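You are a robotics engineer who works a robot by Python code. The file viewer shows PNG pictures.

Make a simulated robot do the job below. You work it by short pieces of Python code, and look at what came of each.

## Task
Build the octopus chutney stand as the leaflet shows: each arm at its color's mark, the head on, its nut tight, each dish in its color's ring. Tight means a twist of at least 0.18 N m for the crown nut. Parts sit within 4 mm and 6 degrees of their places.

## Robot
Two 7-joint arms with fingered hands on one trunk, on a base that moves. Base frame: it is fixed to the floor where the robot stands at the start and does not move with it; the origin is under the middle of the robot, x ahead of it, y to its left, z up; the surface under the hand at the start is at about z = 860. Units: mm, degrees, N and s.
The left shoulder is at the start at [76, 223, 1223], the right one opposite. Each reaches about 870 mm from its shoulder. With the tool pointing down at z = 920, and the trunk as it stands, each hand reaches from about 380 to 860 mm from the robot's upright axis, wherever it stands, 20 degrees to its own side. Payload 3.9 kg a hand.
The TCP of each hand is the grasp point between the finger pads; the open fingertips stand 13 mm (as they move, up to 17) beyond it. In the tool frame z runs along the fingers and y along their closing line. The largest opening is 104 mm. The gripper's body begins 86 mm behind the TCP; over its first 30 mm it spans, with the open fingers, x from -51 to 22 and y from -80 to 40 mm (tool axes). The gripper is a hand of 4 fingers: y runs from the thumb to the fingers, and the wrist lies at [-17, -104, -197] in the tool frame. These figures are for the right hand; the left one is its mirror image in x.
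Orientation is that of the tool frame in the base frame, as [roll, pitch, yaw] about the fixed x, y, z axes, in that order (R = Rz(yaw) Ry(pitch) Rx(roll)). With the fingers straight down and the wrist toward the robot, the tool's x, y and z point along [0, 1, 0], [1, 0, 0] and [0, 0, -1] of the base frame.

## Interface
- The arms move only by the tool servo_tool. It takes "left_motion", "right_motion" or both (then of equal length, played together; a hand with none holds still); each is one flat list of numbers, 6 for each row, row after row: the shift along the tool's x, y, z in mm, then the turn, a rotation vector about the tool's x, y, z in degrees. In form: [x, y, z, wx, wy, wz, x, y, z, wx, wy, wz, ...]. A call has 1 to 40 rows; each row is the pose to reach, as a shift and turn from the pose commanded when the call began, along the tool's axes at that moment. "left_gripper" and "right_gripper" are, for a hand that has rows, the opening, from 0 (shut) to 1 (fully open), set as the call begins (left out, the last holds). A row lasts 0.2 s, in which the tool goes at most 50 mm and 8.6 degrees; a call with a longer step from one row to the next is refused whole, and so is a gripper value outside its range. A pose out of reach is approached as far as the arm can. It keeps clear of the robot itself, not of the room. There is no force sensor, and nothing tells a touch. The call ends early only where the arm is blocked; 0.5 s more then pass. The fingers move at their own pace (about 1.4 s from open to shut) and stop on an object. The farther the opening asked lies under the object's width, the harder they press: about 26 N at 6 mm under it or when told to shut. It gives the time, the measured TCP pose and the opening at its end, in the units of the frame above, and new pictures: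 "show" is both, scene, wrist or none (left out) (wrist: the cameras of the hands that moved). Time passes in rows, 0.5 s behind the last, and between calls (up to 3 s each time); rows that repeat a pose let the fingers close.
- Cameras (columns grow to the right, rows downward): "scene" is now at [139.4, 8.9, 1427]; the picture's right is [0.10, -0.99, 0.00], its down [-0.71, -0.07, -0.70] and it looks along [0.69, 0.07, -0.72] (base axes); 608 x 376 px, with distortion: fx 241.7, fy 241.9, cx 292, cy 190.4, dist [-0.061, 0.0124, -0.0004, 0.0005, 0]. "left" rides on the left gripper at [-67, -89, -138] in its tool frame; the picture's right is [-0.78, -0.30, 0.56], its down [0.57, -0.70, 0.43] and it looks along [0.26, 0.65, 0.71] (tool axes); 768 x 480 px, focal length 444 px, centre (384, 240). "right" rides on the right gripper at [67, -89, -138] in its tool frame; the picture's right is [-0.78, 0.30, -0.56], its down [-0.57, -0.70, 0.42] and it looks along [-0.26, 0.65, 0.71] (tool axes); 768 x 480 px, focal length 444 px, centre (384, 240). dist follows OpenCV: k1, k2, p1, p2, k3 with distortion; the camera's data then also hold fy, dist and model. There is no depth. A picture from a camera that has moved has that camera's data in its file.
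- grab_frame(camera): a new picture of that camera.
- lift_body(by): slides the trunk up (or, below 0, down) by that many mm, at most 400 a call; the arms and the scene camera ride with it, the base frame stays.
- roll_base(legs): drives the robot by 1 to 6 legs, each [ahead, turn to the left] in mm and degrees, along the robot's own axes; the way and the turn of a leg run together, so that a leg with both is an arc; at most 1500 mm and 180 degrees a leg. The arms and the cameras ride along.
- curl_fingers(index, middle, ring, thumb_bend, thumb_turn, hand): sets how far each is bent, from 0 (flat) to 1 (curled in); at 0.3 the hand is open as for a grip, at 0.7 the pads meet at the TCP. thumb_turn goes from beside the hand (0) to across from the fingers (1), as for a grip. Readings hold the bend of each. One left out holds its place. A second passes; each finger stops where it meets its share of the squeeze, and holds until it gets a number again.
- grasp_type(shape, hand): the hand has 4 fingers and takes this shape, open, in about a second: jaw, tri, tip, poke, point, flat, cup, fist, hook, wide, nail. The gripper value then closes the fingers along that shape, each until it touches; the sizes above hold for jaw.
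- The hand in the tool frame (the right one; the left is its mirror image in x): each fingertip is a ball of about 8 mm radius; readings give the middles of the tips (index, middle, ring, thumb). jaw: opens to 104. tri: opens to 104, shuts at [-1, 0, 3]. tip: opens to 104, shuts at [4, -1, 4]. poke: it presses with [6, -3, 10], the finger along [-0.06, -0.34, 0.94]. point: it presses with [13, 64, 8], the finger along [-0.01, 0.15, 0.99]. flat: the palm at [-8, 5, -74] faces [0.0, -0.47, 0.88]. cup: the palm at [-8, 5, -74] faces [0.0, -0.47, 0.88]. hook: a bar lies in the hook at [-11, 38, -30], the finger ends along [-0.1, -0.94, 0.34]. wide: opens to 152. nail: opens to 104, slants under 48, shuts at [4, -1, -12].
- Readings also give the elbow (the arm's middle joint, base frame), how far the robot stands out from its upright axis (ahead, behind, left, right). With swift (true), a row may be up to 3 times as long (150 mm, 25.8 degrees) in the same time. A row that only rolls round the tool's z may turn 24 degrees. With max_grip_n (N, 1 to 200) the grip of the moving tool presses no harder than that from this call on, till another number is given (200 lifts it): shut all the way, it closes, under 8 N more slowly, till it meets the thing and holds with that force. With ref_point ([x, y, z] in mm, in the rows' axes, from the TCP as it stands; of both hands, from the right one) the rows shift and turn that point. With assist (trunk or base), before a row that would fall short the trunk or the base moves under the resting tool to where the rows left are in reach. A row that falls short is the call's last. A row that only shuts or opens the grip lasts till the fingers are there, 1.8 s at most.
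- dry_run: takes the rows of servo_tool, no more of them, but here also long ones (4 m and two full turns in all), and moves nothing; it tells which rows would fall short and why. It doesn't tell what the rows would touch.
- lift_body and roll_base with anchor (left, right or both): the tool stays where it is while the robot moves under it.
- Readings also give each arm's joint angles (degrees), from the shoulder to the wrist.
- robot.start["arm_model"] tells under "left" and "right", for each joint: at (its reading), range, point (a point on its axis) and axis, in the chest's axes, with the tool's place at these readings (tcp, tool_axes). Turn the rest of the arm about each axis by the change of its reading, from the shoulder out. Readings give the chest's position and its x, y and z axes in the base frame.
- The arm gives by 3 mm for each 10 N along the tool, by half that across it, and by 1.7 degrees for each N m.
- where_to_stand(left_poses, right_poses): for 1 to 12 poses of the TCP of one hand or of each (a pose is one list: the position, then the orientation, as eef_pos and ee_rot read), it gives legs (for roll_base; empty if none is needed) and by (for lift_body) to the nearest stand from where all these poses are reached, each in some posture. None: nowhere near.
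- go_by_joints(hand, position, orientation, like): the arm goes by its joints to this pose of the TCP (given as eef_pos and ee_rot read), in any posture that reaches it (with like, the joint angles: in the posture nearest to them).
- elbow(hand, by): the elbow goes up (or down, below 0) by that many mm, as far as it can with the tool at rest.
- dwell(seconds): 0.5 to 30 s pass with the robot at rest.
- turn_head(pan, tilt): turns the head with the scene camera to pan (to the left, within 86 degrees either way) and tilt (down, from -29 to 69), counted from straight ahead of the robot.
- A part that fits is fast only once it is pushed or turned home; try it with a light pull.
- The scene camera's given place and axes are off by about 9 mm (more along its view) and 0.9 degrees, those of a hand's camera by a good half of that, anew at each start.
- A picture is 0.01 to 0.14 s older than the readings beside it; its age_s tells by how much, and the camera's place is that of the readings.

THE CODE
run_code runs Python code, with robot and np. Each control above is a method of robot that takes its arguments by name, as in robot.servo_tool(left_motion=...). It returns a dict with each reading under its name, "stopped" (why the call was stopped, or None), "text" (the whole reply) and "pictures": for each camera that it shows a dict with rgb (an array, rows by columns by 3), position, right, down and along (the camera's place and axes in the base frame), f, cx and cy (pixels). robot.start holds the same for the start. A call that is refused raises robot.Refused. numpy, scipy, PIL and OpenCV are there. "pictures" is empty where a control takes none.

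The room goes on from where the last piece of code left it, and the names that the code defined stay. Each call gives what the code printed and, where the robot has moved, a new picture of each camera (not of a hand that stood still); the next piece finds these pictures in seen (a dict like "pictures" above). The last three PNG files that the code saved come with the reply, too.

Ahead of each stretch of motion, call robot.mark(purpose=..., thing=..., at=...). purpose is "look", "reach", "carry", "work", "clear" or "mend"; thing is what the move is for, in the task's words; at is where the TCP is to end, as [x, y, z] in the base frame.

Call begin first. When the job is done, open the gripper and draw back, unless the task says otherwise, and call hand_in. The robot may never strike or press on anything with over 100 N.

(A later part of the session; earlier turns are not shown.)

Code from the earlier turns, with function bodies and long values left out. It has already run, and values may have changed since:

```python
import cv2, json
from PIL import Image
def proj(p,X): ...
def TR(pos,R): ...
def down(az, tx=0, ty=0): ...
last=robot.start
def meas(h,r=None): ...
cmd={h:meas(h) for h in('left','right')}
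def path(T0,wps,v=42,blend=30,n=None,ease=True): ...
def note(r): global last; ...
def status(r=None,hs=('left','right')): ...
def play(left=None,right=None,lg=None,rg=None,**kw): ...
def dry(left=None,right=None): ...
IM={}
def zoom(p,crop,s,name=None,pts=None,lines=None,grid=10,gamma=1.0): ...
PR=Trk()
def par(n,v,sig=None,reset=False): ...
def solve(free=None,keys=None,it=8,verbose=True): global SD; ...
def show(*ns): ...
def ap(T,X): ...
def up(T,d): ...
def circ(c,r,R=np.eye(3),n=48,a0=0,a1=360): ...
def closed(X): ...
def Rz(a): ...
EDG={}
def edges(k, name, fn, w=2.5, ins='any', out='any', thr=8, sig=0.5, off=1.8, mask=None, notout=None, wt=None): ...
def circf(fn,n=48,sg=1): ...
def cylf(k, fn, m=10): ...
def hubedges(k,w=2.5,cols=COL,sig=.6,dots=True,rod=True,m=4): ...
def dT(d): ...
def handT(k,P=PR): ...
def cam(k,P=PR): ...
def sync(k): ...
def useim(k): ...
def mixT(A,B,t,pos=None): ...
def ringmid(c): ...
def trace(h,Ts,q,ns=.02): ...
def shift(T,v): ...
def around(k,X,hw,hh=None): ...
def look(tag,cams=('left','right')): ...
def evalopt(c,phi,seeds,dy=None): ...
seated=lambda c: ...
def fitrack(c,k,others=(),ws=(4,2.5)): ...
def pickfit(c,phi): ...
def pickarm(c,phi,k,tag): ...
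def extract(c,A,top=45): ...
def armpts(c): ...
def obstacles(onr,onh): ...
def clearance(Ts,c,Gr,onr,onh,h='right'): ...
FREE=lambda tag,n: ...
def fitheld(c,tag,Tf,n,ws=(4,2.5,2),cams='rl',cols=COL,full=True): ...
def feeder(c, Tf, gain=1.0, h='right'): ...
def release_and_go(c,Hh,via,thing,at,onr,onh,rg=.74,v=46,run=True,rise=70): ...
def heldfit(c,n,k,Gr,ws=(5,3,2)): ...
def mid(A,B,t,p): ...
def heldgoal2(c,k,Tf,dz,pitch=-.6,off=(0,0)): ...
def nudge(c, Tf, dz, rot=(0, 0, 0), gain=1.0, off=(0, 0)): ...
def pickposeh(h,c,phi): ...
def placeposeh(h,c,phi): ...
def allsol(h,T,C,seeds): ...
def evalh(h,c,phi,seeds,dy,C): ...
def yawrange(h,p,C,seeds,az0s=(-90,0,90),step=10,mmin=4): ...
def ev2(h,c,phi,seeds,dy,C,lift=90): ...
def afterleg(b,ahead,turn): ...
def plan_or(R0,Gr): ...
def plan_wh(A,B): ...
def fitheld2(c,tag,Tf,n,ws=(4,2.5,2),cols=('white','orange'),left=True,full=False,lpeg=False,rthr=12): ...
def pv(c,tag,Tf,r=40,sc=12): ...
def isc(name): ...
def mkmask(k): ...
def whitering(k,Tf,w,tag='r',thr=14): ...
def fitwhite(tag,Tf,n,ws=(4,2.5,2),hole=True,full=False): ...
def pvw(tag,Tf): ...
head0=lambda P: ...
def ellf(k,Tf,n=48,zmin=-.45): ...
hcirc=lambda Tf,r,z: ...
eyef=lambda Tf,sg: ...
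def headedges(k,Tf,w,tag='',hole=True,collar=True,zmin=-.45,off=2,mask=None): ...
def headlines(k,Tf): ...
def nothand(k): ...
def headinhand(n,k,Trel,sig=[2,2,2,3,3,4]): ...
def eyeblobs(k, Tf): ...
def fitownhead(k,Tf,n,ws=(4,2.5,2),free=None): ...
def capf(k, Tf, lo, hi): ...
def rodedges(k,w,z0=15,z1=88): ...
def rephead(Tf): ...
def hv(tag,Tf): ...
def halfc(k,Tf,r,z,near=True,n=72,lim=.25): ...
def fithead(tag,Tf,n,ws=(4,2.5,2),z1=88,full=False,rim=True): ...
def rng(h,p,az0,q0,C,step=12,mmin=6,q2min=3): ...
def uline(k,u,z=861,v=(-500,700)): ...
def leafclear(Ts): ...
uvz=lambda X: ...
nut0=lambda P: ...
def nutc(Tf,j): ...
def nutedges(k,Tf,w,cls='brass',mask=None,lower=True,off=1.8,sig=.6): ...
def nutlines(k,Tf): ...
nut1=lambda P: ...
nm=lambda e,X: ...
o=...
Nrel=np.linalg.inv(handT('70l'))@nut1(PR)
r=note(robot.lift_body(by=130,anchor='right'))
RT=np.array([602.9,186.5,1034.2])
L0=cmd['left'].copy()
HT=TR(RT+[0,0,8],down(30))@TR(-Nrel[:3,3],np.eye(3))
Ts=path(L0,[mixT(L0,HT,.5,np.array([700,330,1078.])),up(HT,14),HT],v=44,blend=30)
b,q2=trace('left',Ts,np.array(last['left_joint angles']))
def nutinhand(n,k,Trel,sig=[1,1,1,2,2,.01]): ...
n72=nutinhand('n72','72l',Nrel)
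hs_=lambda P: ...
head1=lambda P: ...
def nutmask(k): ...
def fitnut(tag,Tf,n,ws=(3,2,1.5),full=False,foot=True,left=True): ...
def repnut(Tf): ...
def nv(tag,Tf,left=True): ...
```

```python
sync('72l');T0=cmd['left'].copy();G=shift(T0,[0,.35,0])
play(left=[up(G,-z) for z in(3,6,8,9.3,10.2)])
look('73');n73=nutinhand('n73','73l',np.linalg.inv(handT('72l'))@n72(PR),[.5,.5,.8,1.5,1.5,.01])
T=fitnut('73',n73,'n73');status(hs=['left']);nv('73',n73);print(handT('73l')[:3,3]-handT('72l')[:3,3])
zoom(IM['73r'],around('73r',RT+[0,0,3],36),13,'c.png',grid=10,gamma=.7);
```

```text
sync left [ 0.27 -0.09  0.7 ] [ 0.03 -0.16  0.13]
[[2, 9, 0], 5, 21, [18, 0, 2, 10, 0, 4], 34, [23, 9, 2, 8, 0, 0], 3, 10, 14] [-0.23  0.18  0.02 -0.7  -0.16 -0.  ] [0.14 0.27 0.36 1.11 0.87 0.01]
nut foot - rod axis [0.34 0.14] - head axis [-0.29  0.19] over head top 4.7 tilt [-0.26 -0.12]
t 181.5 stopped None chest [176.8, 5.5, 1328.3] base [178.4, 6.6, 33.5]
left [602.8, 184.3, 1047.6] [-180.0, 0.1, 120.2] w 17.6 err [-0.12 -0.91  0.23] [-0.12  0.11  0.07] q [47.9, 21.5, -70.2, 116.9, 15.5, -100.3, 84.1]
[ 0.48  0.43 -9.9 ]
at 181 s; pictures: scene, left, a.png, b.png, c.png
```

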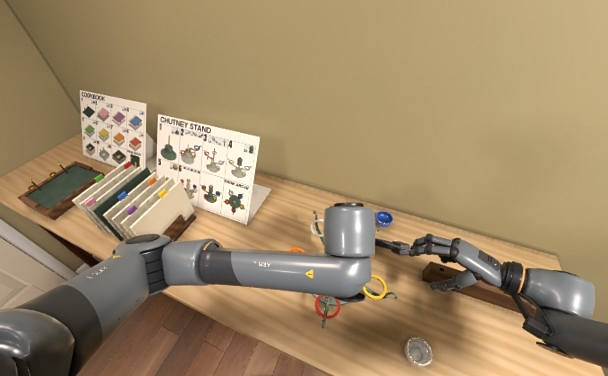

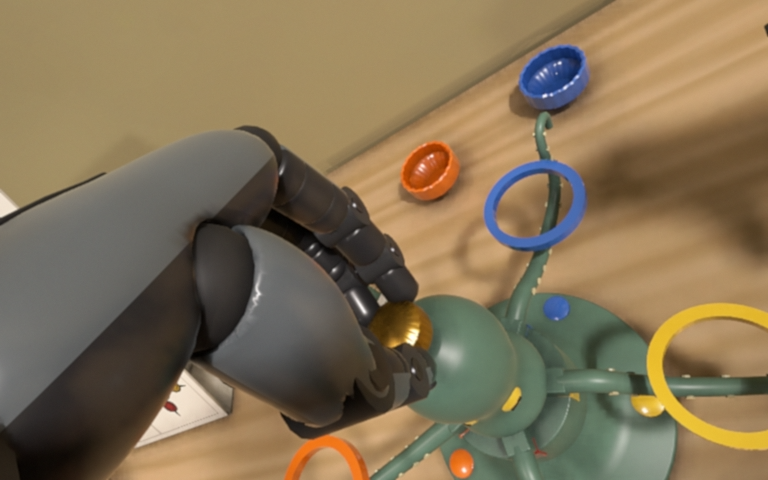

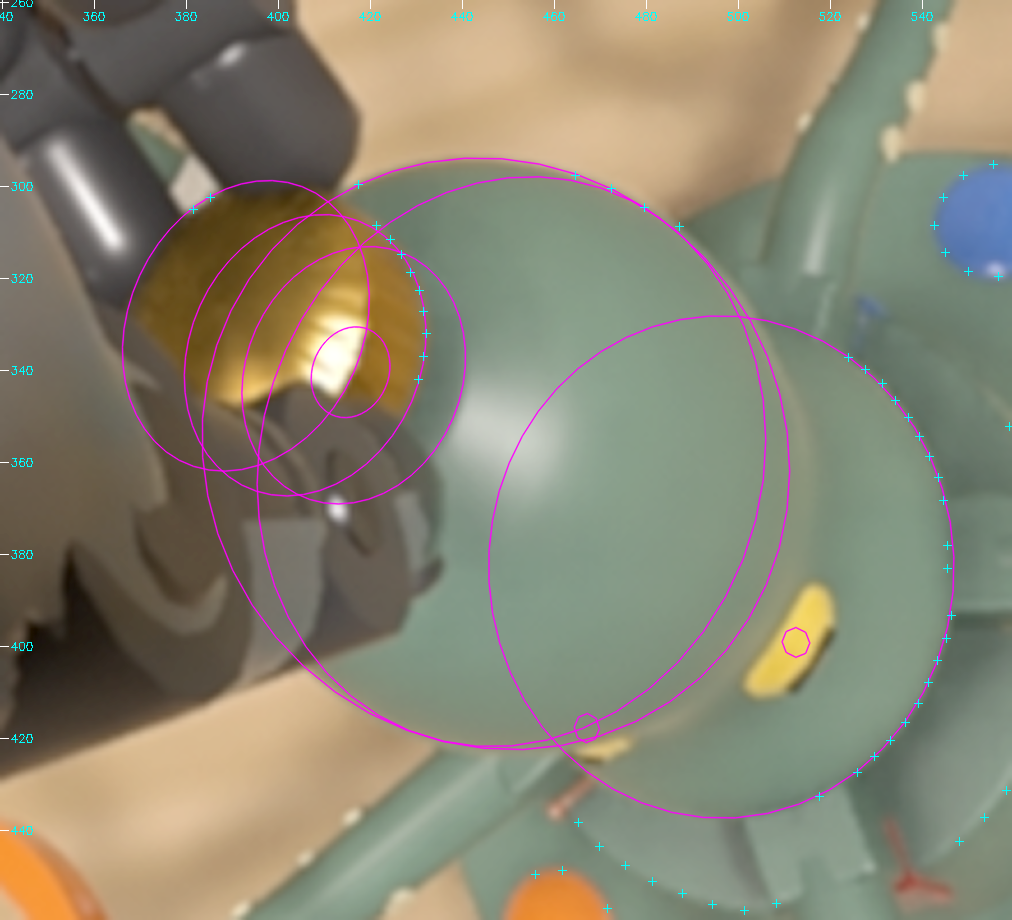

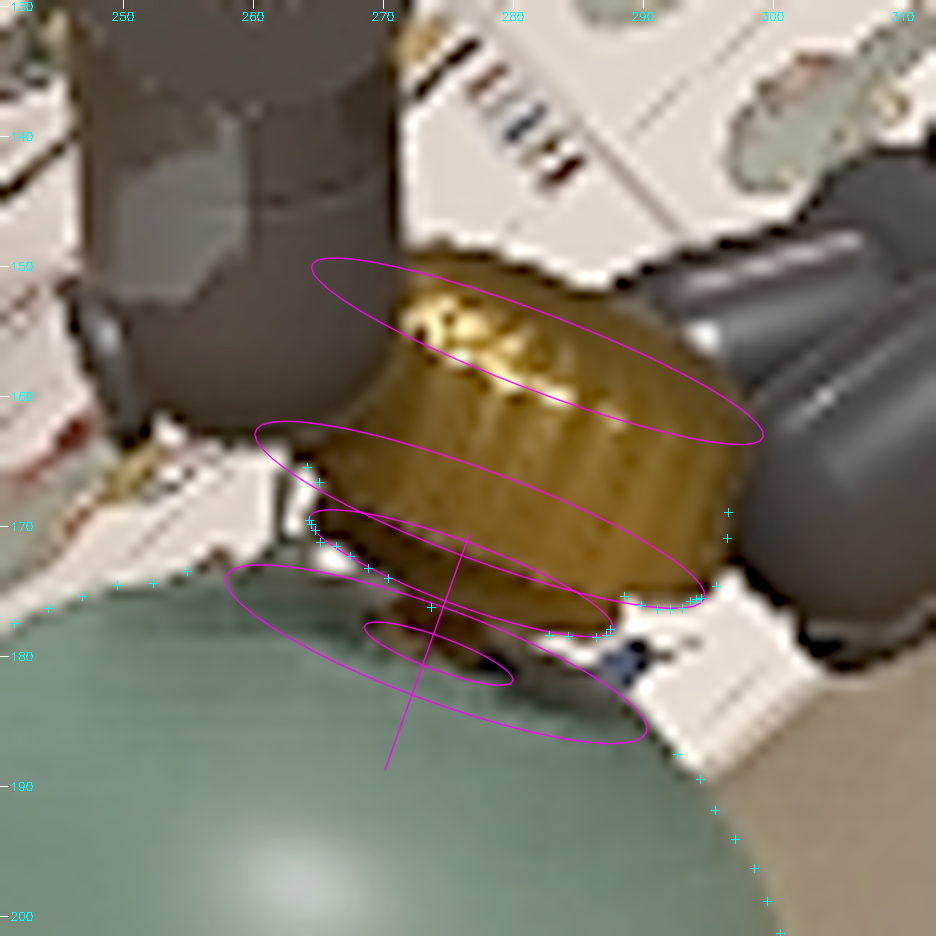

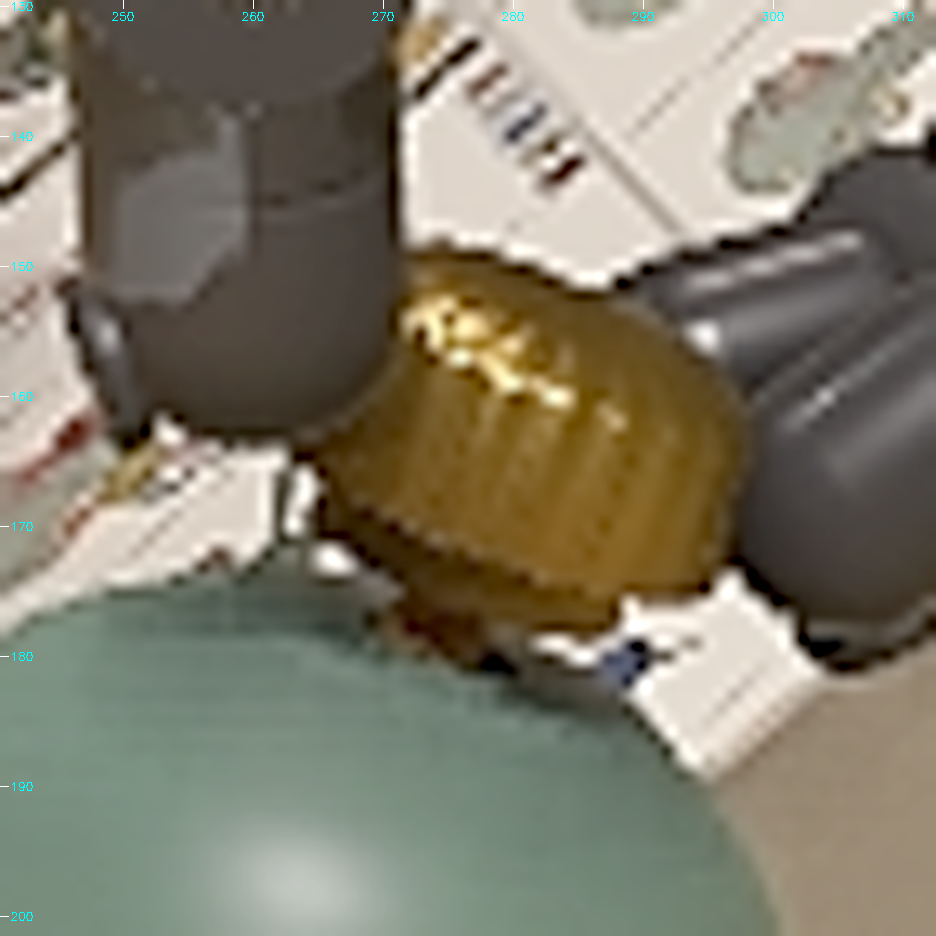

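```python
T0=cmd['left'].copy()
play(left=[shift(T0,[-.15,0,-1.2]),shift(T0,[-.25,-.05,-2.2])])
look('74');n74=nutinhand('n74','74l',np.linalg.inv(handT('73l'))@n73(PR),[.5,.5,.8,1.5,1.5,.01])
T=fitnut('74',n74,'n74');status(hs=['left']);nv('74',n74,left=False);print(handT('74l')[:3,3]-handT('73l')[:3,3])
zoom(IM['74r'],around('74r',RT+[0,0,3],36),13,'c.png',grid=10,gamma=.7);
Nc=(np.linalg.inv(handT('74l'))@n74(PR))[:3,3];print(Nc)
def spinrows(angle,dz=0,step=22,ease=True):
    n=int(np.ceil(abs(angle)/step))+(1 if ease else 0);w=np.ones(n)
    if ease:w[0]=.5;w[-1]=.5
    f=np.cumsum(w)/w.sum();return [float(x) for t in f for x in(0,0,dz*t,0,0,angle*t)]
for kw in({},{'ref_point':[float(Nc[0]),float(Nc[1]),0.]}):
    try:print(robot.dry_run(left_motion=spinrows(235,.6),**kw)['text'][:150])
    except Exception as e:print('ERR',e)
```

```text
[[2, 8, 2], 6, 21, [18, 0, 2, 9, 0, 4], 32, [24, 10, 2, 7, 0, 0], 3, 11, 13] [-0.02  0.05 -0.04  0.71  0.39  0.  ] [0.13 0.27 0.36 1.12 0.91 0.01]
nut foot - rod axis [-0.12  0.24] - head axis [-0.77  0.34] over head top 3.91 tilt [-0.36 -0.96]
t 181.9 stopped None chest [176.4, 5.5, 1328.8] base [178.4, 6.6, 33.5]
left [603.1, 185.0, 1046.7] [179.9, 0.1, 120.2] w 17.5 err [ 0.43 -0.16  1.53] [-0.07  0.02  0.07] q [47.8, 21.5, -70.3, 116.8, 15.2, -100.1, 84.1]
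[-0.49 -0.11 -0.68]
[ 1.4   0.7  15.67]
every row is in reach
left fingertips at the last pose, as now bent (base frame): [[591.0, 199.0, 1041.0], [583.0, 182.0, 1042.0], [594.0, 156.0, 1109
every row is in reach
left fingertips at the last pose, as now bent (base frame): [[592.0, 202.0, 1041.0], [584.0, 185.0, 1042.0], [595.0, 158.0, 1109
at 182 s; pictures: scene, b.png, c.png
```

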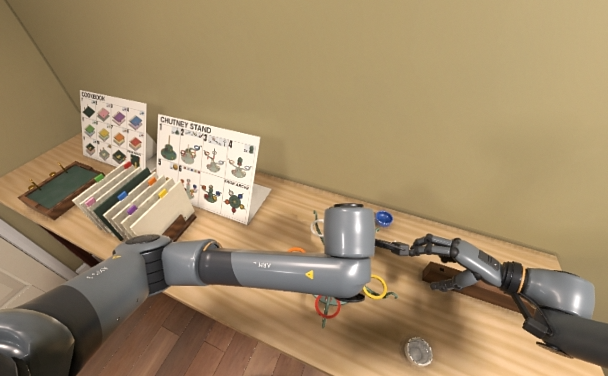

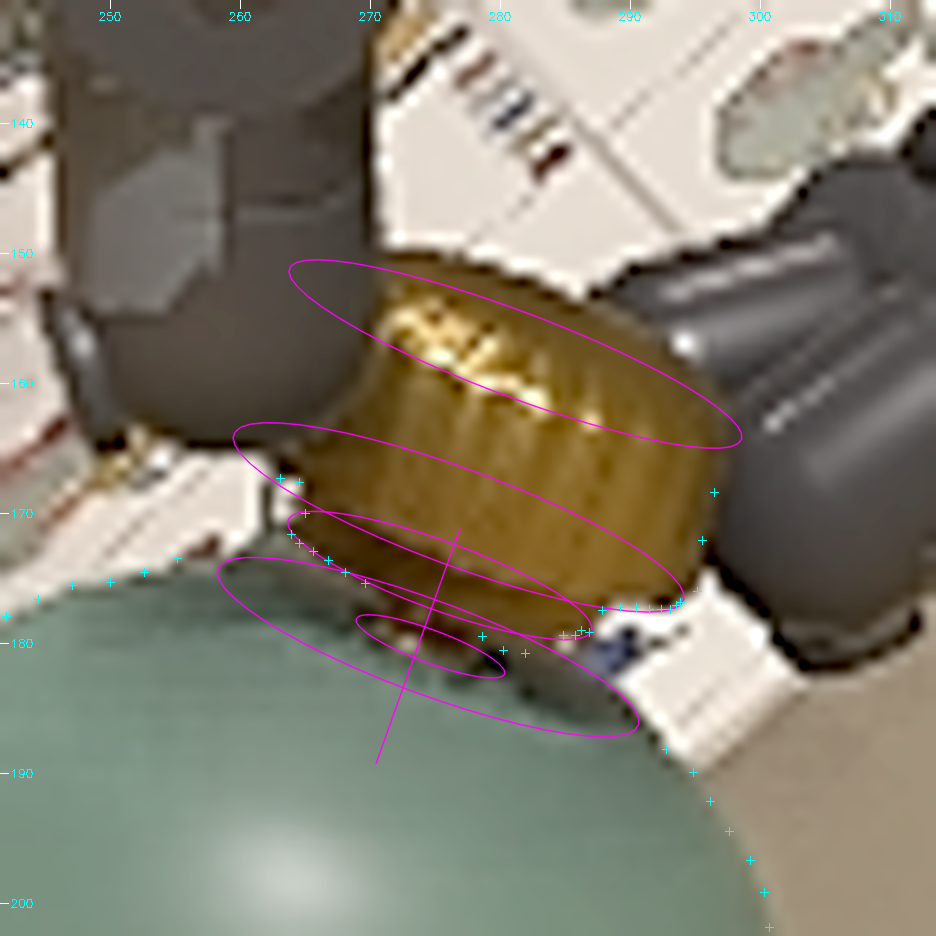

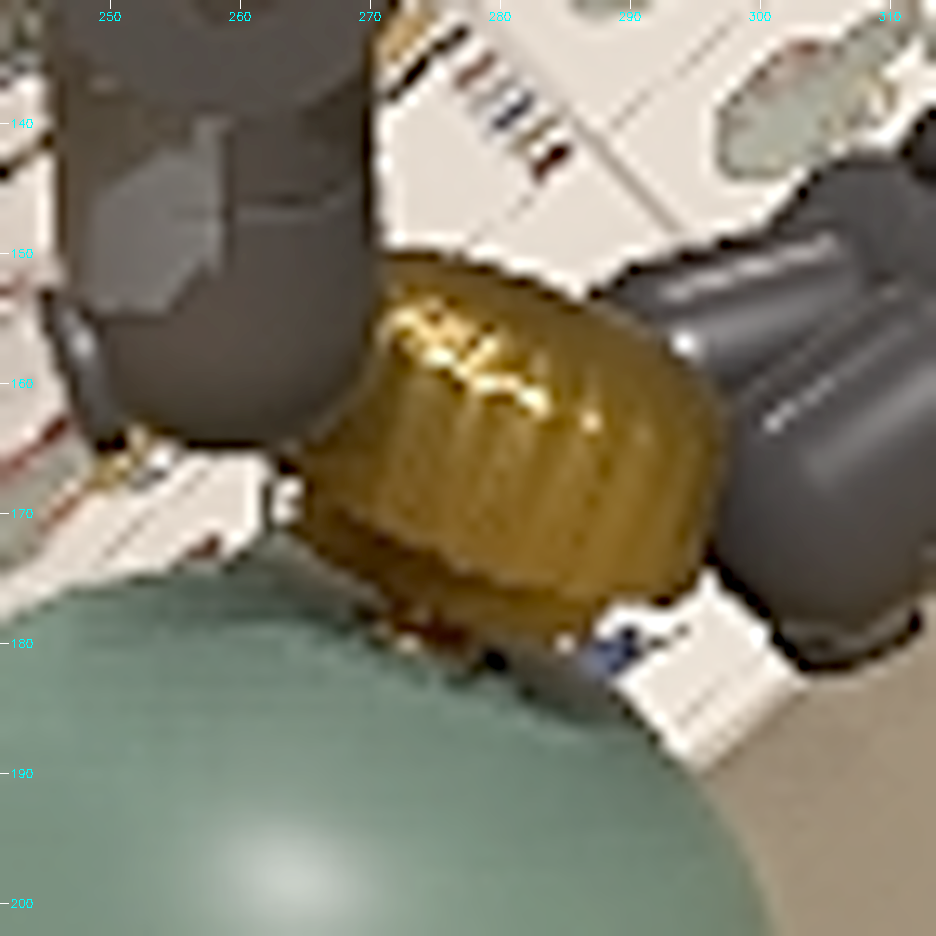

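```python
robot.mark(purpose='work',thing='crown nut',at=list(cmd['left'][:3,3]))
def spin(angle,dz=0,step=13,ref=None,lg=None,pre=0,shiftxy=(0,0),**kw):
    rw=[0.]*(6*pre)+spinrows(angle,dz,step);a={}
    if ref is not None:a['ref_point']=[float(ref[0]),float(ref[1]),0.]
    if lg is not None:a['left_gripper']=lg
    r=note(robot.servo_tool(left_motion=rw,**a,**kw))
    P_=TR([ref[0],ref[1],0] if ref is not None else [0,0,0],np.eye(3))
    cmd['left']=cmd['left']@P_@TR([0,0,dz],Rz(angle))@np.linalg.inv(P_)
    if r['stopped']:print('STOPPED',r['text'][:300])
    return r
r=spin(235,dz=.6,ref=Nc);status(hs=['left']);print(r['left_fingertips'])
look('75');n75=nutinhand('n75','75l',np.linalg.inv(handT('74l'))@n74(PR),[.7,.7,1,2,2,.01]);useim('75r')
zoom(IM['75r'],around('75r',RT+[0,0,3],36),13,'c.png',grid=10,gamma=.7);
```

```text
t 186.3 stopped None chest [175.4, 4.5, 1335.5] base [178.4, 6.6, 33.5]
left [605.1, 188.5, 1045.2] [179.9, -0.2, -115.1] w 18.0 err [1.3  0.8  0.63] [-0.17  0.33 -0.23] q [92.8, 5.6, -88.2, 71.2, 109.6, -108.9, -155.7]
[[-8.1, 16.0, 3.3], [10.8, 16.4, 3.1], [30.0, -5.3, -64.4], [-1.6, -17.6, 2.5]]
at 186 s; pictures: scene, left, c.png
```

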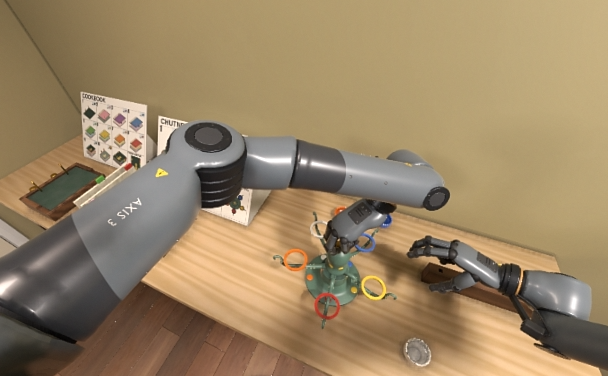

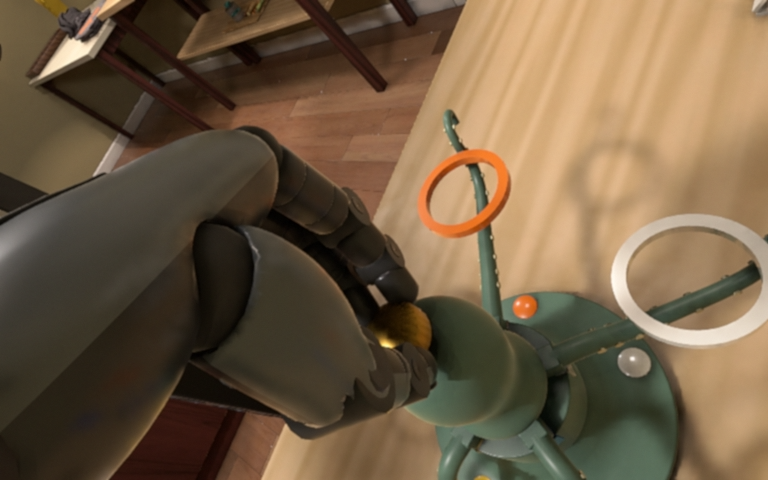

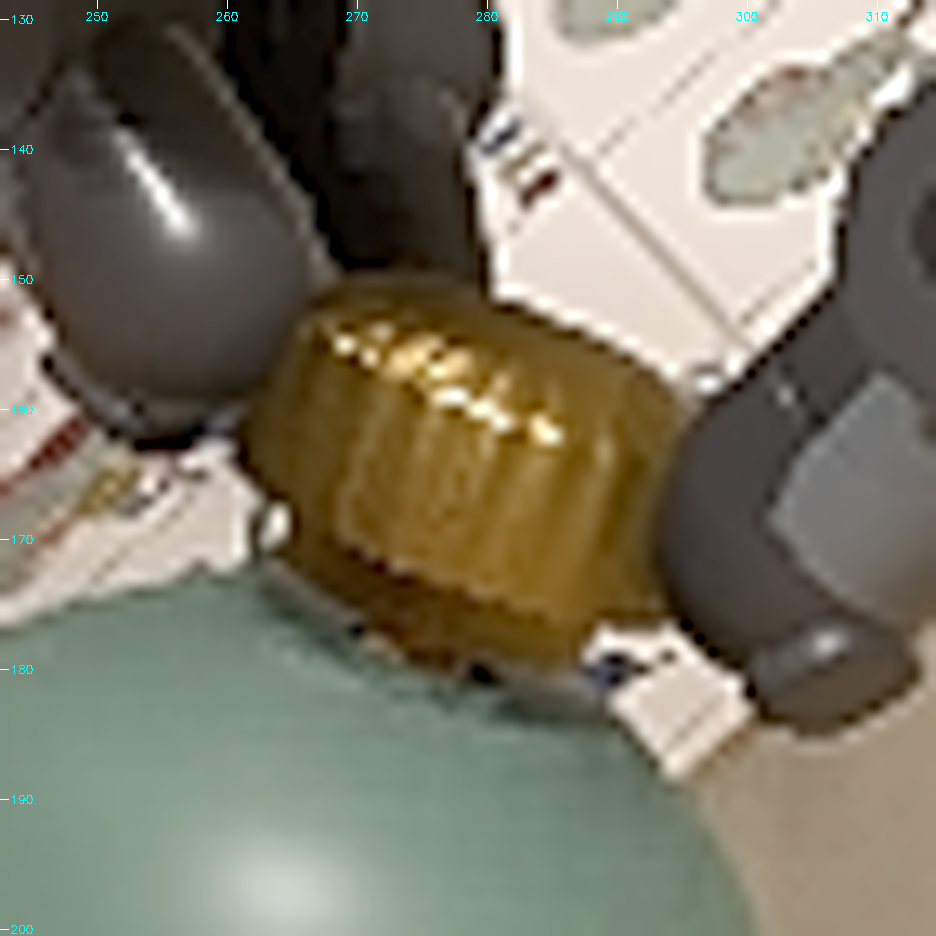

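```python
par('nuttop',[16.],[2],reset=True)
def nutz(tag,z0=2.5,verbose=True):
    # nut on the rod's axis; only its height (and a small side offset) from the side view
    k=tag+'r';n='nz'+tag;par(n,[0,0,z0],[.5,.5,2],reset=True);useim(k)
    Tf=lambda P:TR(np.r_[P['hub'][:2]+P[n][:2],head1(P)[2,3]+P[n][2]],np.eye(3));m=nutmask(k)
    for w in(2.5,2,1.5):
        o=[edges(k,'hell',capf(k,head1,0,.8),w,ins='green',notout='green',sig=.5,off=2,mask=m),hubedges(k,w,cols=[],dots=True,rod=False),
           edges(k,'nut_s',cylf(k,lambda P:(ap(Tf(P),[0,0,P['nutg'][1]+.7])[0],ap(Tf(P),[0,0,P['nutg'][2]-2])[0],P['nutg'][0]),m=6),w,ins='peg',notout='peg',sig=.5,mask=m,off=1.8),
           edges(k,'nut_b',halfc(k,Tf,lambda P:P['nutg'][0],lambda P:P['nutg'][1],n=60,lim=0),w,sig=.6,mask=m,off=1.5,thr=8)]
        solve(free=[n,'e_'+k],it=3,verbose=False)
    if verbose:print(tag,o,PR[n].round(2))
    return Tf
for t,z in(('72',14.6),('73',4.7),('74',3.9),('75',3)):Tf=nutz(t,z)
def strip(tags,name='a.png',s=9):
    ims=[]
    for t in tags:
        k=t+'r';q=proj(cam(k),head1(PR)[:3,3][None])[0];M=np.array([[s,0,-(q[0]-28)*s],[0,s,-(q[1]-36)*s]])
        im=cv2.warpAffine(IM[k]['rgb'],M,(58*s,48*s),flags=cv2.INTER_CUBIC);im=(255*(im/255.)**.6).astype(np.uint8)
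        for z in(0,2,4):
            L=proj(cam(k),circ(head1(PR)[:3,3]+[0,0,z+PR['nutg'][1]],PR['nutg'][0],a0=185,a1=360));L=L*s+M[:,2]
            cv2.polylines(im,[(L*16).astype(np.int32)],False,(255,0,255),1,cv2.LINE_AA,4)
        ims.append(im)
    Image.fromarray(np.hstack(ims)).save(name)
strip(['73','74','75'])
```

```text
72 [30, [23, 9, 2, 8, 0, 0], 5, 27] [ 0.16  0.07 14.72]
73 [30, [24, 9, 2, 8, 0, 0], 4, 27] [ 0.33 -0.02  4.85]
74 [29, [24, 10, 2, 7, 0, 0], 3, 26] [-0.1   0.    3.99]
75 [23, [21, 8, 2, 8, 0, 0], 3, 29] [-0.05  0.07  3.32]
at 186 s; pictures: a.png
```

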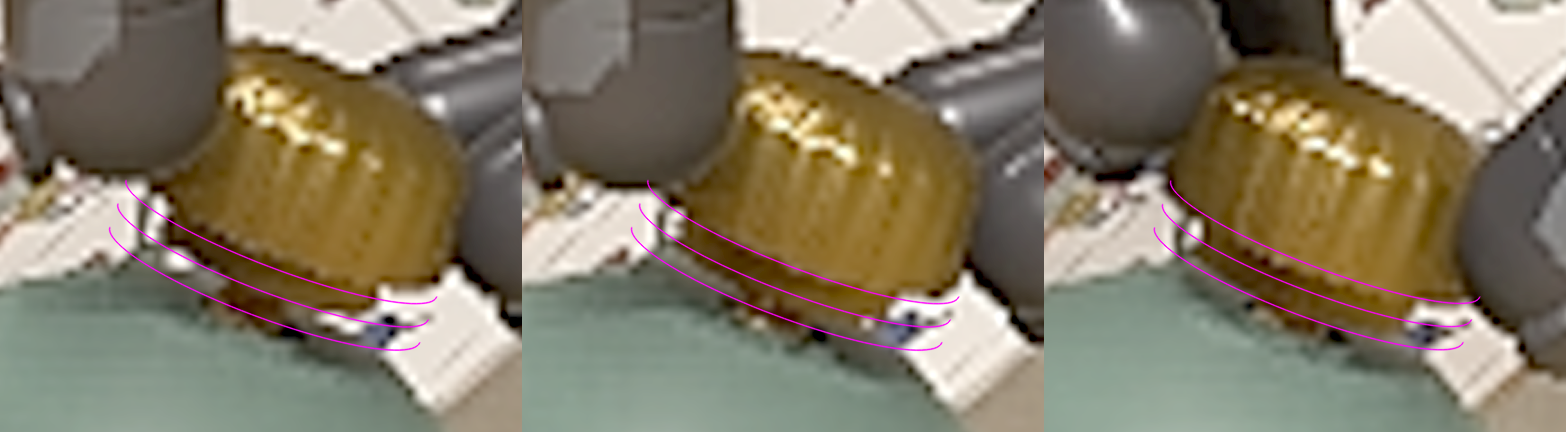

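```python
T0=cmd['left'].copy()
play(left=[up(T0,1.5),up(T0,3)]);status(hs=['left'])
look('76',('right',));nutz('76',3.3);strip(['74','75','76'])
```

```text
t 187.0 stopped None chest [177.5, 6.8, 1335.2] base [178.4, 6.7, 33.5]
left [604.7, 187.7, 1047.7] [179.9, -0.1, -115.0] w 15.8 err [ 0.9  -0.    0.13] [-0.08  0.29 -0.13] q [92.9, 5.8, -88.1, 71.5, 109.7, -109.0, -155.3]
76 [25, [22, 9, 2, 8, 0, 0], 2, 29] [0.04 0.03 3.37]
at 187 s; pictures: scene, a.png
```

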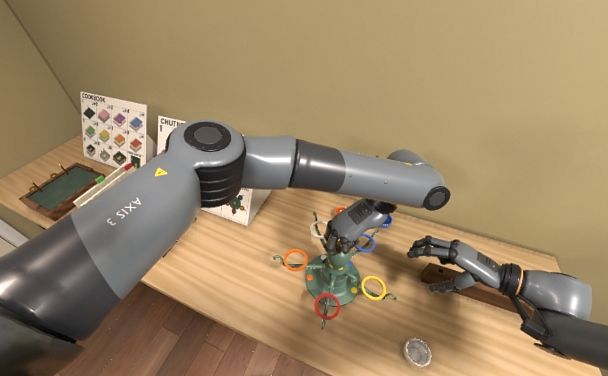

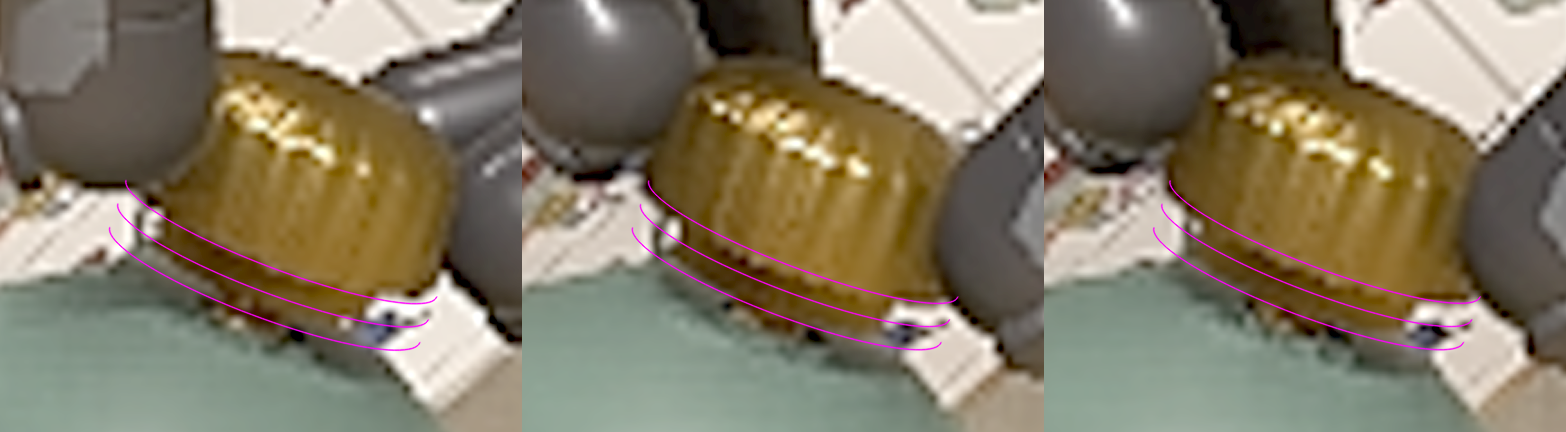

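```python
AX=np.array([1.0,.7]);GAP=3.35;TAG=77
def azof(T):return np.degrees(np.arctan2(T[1,1],T[0,1]))
def rewind(gap,az_to=38,lg=.38,trueT=None):
    # open, set the height and centre, and swing back about the nut's axis
    T0=cmd['left'] if trueT is None else trueT
    ang=(az_to-azof(T0))%360
    want=np.r_[PR['hub'][:2],head1(PR)[2,3]+gap+12.7];now=ap(T0,[AX[0],AX[1],0])[0]
    d=T0[:3,:3].T@(want-now)
    n=int(np.ceil(ang/23.5))+1;w=np.ones(n);w[0]=.5;w[-1]=.5;f=np.cumsum(w)/w.sum()
    rw=[0,0,0,0,0,0]+[*d,0,0,0]+[x for t in f for x in(*d,0,0,-ang*t)]
    r=note(robot.servo_tool(left_motion=[float(x) for x in rw],left_gripper=lg,ref_point=[float(AX[0]),float(AX[1]),0.]))
    P_=TR([AX[0],AX[1],0],np.eye(3));cmd['left']=T0@P_@TR(d,Rz(-ang))@np.linalg.inv(P_)
    if r['stopped']:print('STOPPED',r['text'][:300])
    return r
rewind(GAP);status(hs=['left'])
look('77');nutz('77',3.3)
print(ap(handT('77l'),[AX[0],AX[1],0])[0]-np.r_[PR['hub'][:2],head1(PR)[2,3]+GAP+12.7])
zoom(IM['77r'],around('77r',RT+[0,0,3],50),9,'c.png',grid=10,gamma=.7);
```

```text
t 191.7 stopped None chest [176.9, 5.8, 1336.4] base [178.4, 6.6, 33.5]
left [602.4, 185.8, 1043.5] [179.8, -0.1, 128.3] w 40.2 err [-0.65  0.52  0.05] [0.17 0.06 0.3 ] q [65.0, 26.7, -83.2, 117.2, 29.3, -97.8, 106.6]
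77 [29, [21, 10, 2, 8, 0, 0], 9, 29] [ 0.16 -0.13  3.22]
[-0.35 -0.33  0.51]
at 192 s; pictures: scene, left, c.png
```

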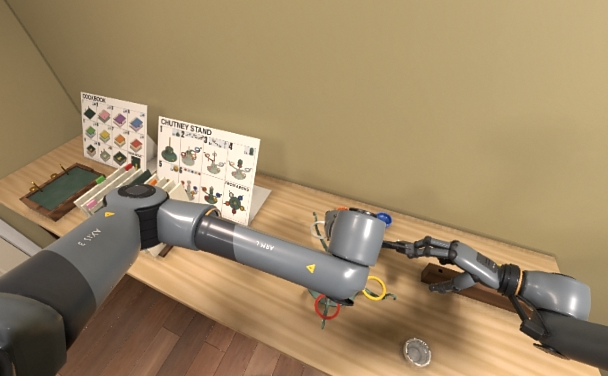

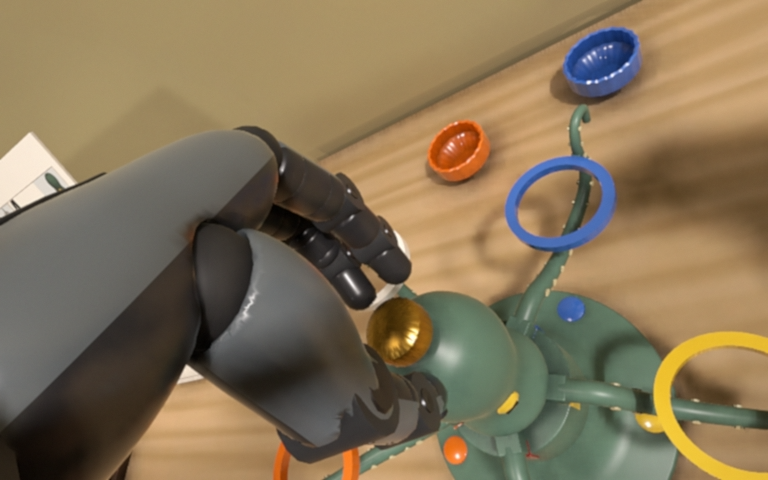

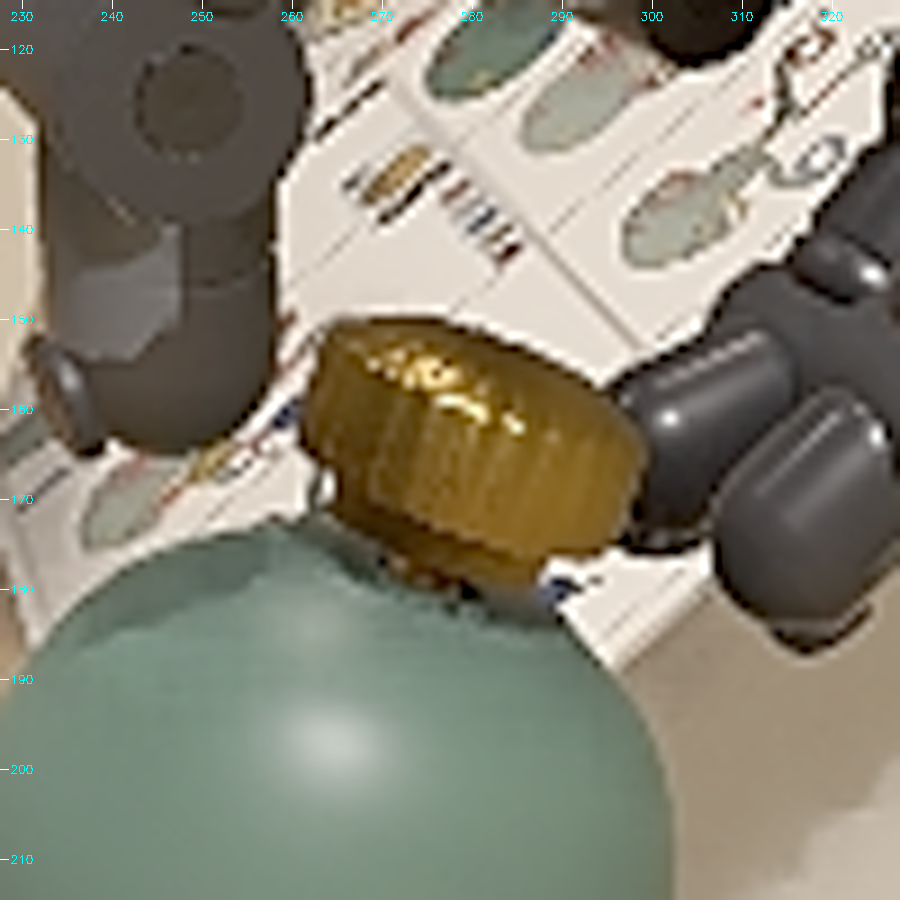

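```python
def stroke(angle=243,F=14,dz=.68,step=15,pre=2):
    r=spin(angle,dz=dz,step=step,ref=AX,lg=0.0,pre=pre,max_grip_n=F);status(hs=['left']);print(r['left_fingertips']);return r
stroke()
look('78');nutz('78',2.6);strip(['76','77','78'])
```

```text
t 197.2 stopped None chest [175.1, 4.4, 1332.9] base [178.4, 6.6, 33.5]
left [602.9, 187.0, 1042.6] [179.4, -0.1, -115.6] w 16.8 err [-1.14 -0.11 -0.17] [ 0.13  0.74 -0.6 ] q [93.3, 5.0, -89.0, 70.8, 110.0, -108.8, -156.1]
[[-7.8, 14.7, 3.6], [11.2, 14.6, 3.7], [30.1, -5.0, -64.5], [0.1, -19.3, 2.0]]
78 [28, [21, 9, 2, 8, 0, 0], 0, 21] [-0.87 -0.06  2.44]
at 197 s; pictures: scene, left, a.png
```

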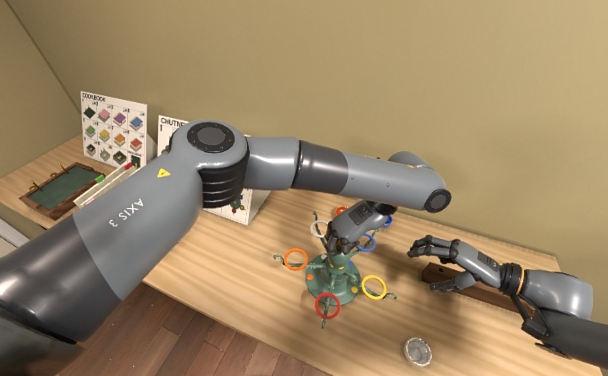

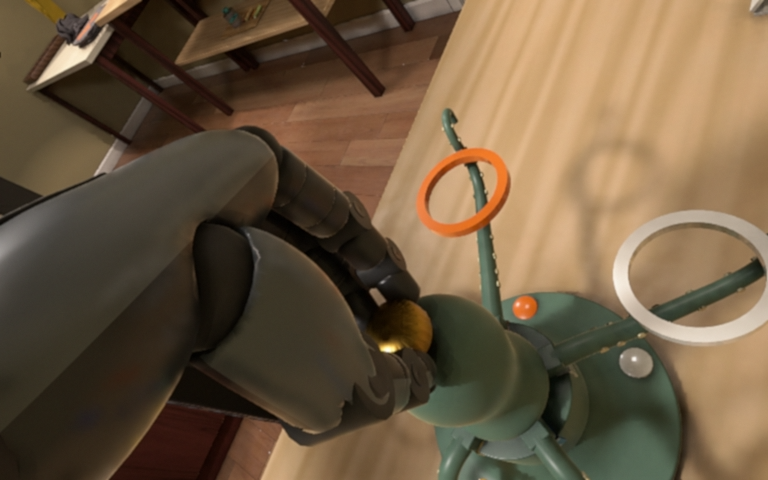

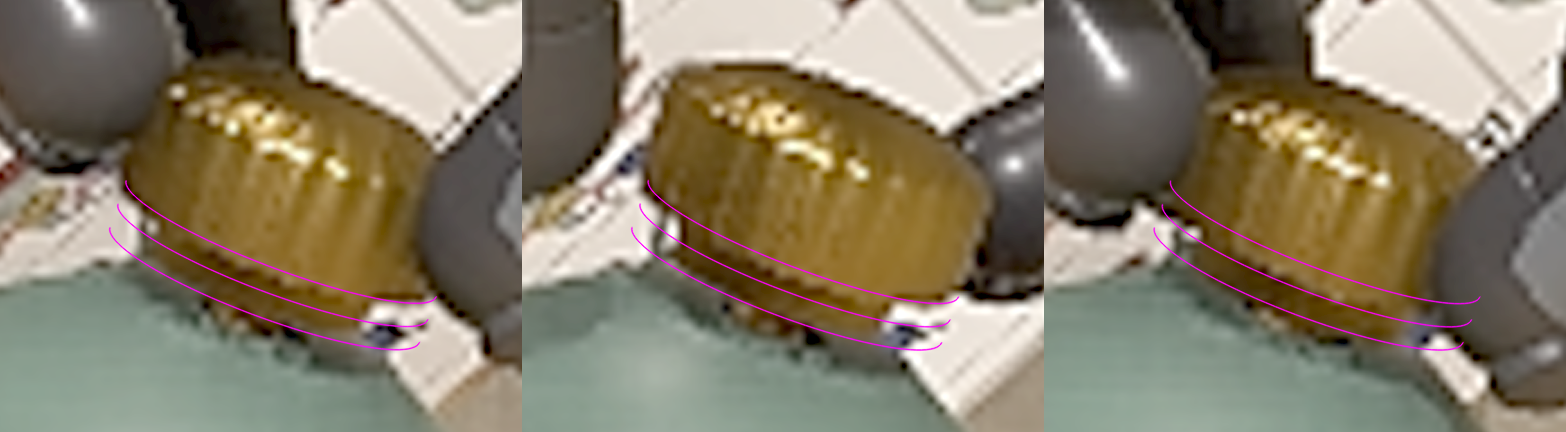

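```python
def fitleft(tag,gap):
    k=tag+'l';useim(k);Tf=lambda P:TR(np.r_[P['hub'][:2],head1(P)[2,3]+gap],np.eye(3))
    for w in(4,2.5,2):
        o=[nutedges(k,Tf,w,cls='peg',mask=nutmask(k),off=2.2),edges(k,'hell',ellf(k,head1,zmin=-.1),w,ins='green',notout='green',sig=.7,off=2,mask=nothand(k)),hubedges(k,w,cols=[],dots=True,rod=False)]
        solve(free=['e_'+k],it=3,verbose=False)
    N=np.linalg.inv(handT(k))@Tf(PR);print(tag,o,'nut in hand',N[:3,3].round(2),PR['e_'+k].round(2));return N[:3,3]
for t,g_ in(('74',3.95),('75',3.3),('77',3.25),('78',2.5)):fitleft(t,g_)
a=IM['77r']['rgb'];b=IM['78r']['rgb'];c=IM['68r']['rgb']
zoom(np.dstack([a[...,1],b[...,1],b[...,1]]),(60,130,420,450),3,'a.png',grid=0,gamma=.8);
```

```text
74 [[2, 10, 2], 4, [18, 0, 2, 9, 0, 4]] nut in hand [ 1.16  0.67 15.52] [ 1.4  -0.01  0.23 -0.06  0.03  0.01]
75 [[3, 8, 3], 0, [20, 0, 0, 0, 0, 2]] nut in hand [ 1.57  0.71 15.66] [ 0.35  0.91 -1.04 -0.06 -0.14  0.  ]
77 [[15, 20, 6], 3, [20, 0, 0, 9, 0, 4]] nut in hand [ 0.09  0.06 13.79] [ 0.92  1.09 -0.47  0.02  0.04  0.03]
78 [[3, 8, 0], 0, [21, 0, 0, 0, 0, 2]] nut in hand [ 0.37 -0.5  13.3 ] [-0.23  0.33 -0.7   0.04 -0.12  0.  ]
at 197 s; pictures: a.png
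```

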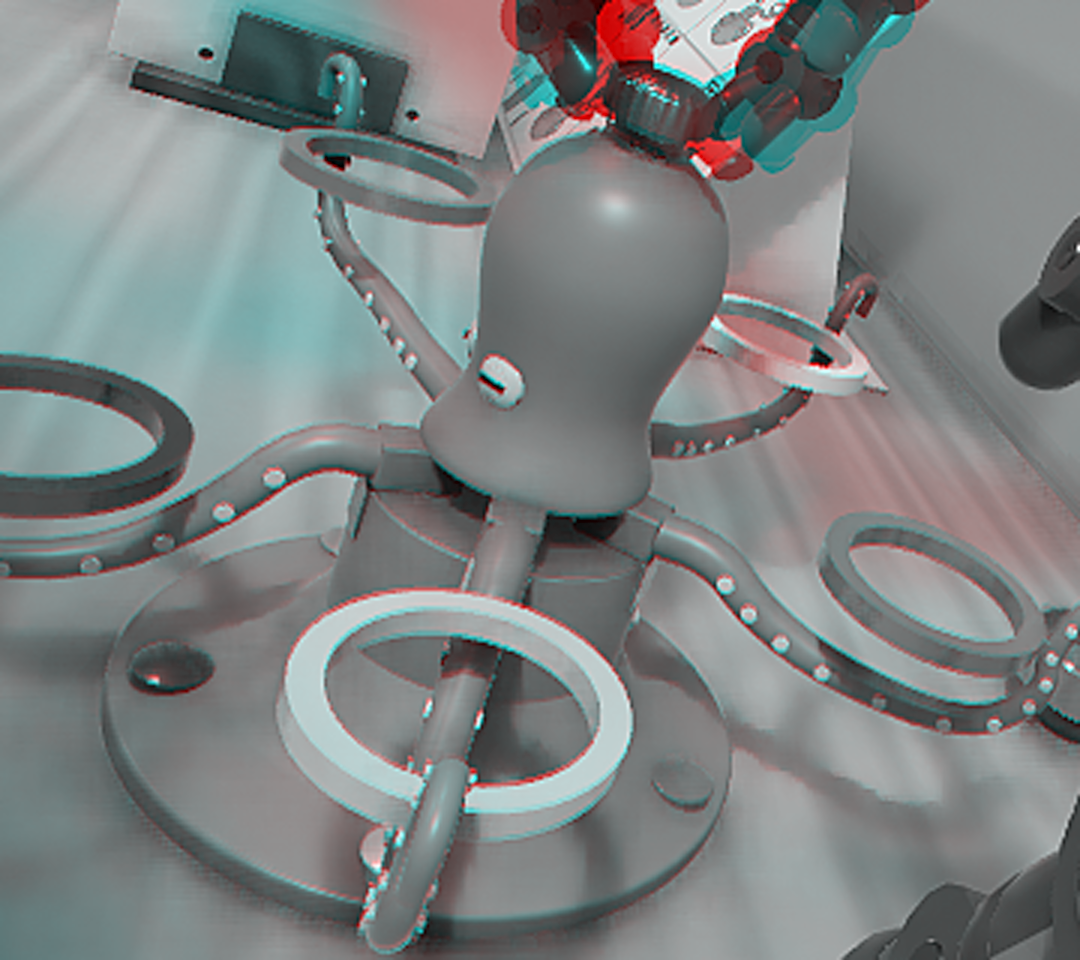

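```python
def cycle(gap,tag,angle=243,F=14,dz=.7,az_to=38,pre=2,step=15,adj=(0,0,0)):
    cmd['left']=shift(cmd['left'],adj)
    rewind(gap,az_to=az_to);t1,t2=str(tag),str(tag+1)
    look(t1);nutz(t1,gap);gap=PR['nz'+t1][2];N=fitleft(t1,gap);sync(t1+'l')
    r=spin(angle,dz=dz,step=step,ref=N[:2],lg=0.0,pre=pre,max_grip_n=F);status(hs=['left']);print(r['left_fingertips'])
    look(t2);nutz(t2,gap-dz);fitleft(t2,PR['nz'+t2][2]);return PR['nz'+t2][2]
GAP=cycle(2.5,79,adj=handT('77l')[:3,3]-meas('left',IM['77l']['read'])[:3,3]+[-.65,.52,.05])
if GAP>1.2:GAP=cycle(GAP,81)
strip(['79','80','82'] if '82r' in IM else ['78','79','80'])
```

```text
79 [29, [19, 8, 2, 8, 0, 0], 7, 28] [ 0.11 -0.19  2.64]
79 [[12, 19, 3], 3, [17, 0, 0, 10, 0, 5]] nut in hand [ 1.75  0.8  11.98] [-0.7   0.7  -0.2   0.06  0.02  0.02]
sync left [ 0.37 -0.65 -0.58] [-0.05  0.06  0.17]
t 207.2 stopped None chest [177.4, 5.8, 1337.5] base [178.4, 6.7, 33.5]
left [603.3, 188.9, 1040.2] [179.5, -0.2, -114.9] w 15.6 err [-1.13  1.14 -1.12] [ 0.05  0.63 -0.07] q [92.8, 4.6, -89.4, 70.0, 109.8, -108.3, -156.2]
[[-7.9, 14.2, 4.1], [11.4, 16.2, 4.1], [30.5, -4.2, -63.4], [0.0, -16.8, 3.4]]
80 [24, [23, 9, 2, 9, 0, 0], 0, 20] [-0.76 -0.04  1.82]
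80 [[2, 4, 2], 2, [24, 0, 0, 0, 0, 0]] nut in hand [ 2.23  0.25 11.43] [ 0.08 -0.04 -0.79 -0.05 -0.17 -0.  ]
81 [29, [22, 8, 2, 7, 0, 0], 7, 27] [ 0.24 -0.15  1.84]
81 [[13, 17, 4], 2, [17, 0, 0, 9, 0, 3]] nut in hand [ 0.88  0.75 12.3 ] [ 1.08  0.33 -0.49 -0.01  0.03  0.02]
sync left [-0.14  0.09 -0.38] [-0.14 -0.05 -0.09]
t 217.5 stopped None chest [176.4, 6.5, 1338.6] base [178.4, 6.6, 33.5]
left [602.9, 188.1, 1039.4] [179.8, 0.2, -115.2] w 16.2 err [-1.11  1.09 -1.44] [ 0.43  0.24 -0.11] q [91.2, 4.8, -87.8, 70.7, 107.6, -109.4, -155.3]
[[-7.6, 14.2, 4.4], [10.4, 15.1, 4.5], [30.0, -4.4, -63.8], [-0.4, -18.0, 2.8]]
82 [23, [20, 5, 2, 7, 0, 0], 0, 17] [0.03 0.   1.06]
82 [[2, 7, 0], 3, [20, 0, 0, 0, 0, 4]] nut in hand [ 1.23 -0.12 12.18] [-0.06  0.42 -0.95 -0.02 -0.06  0.01]
at 218 s; pictures: scene, a.png
```

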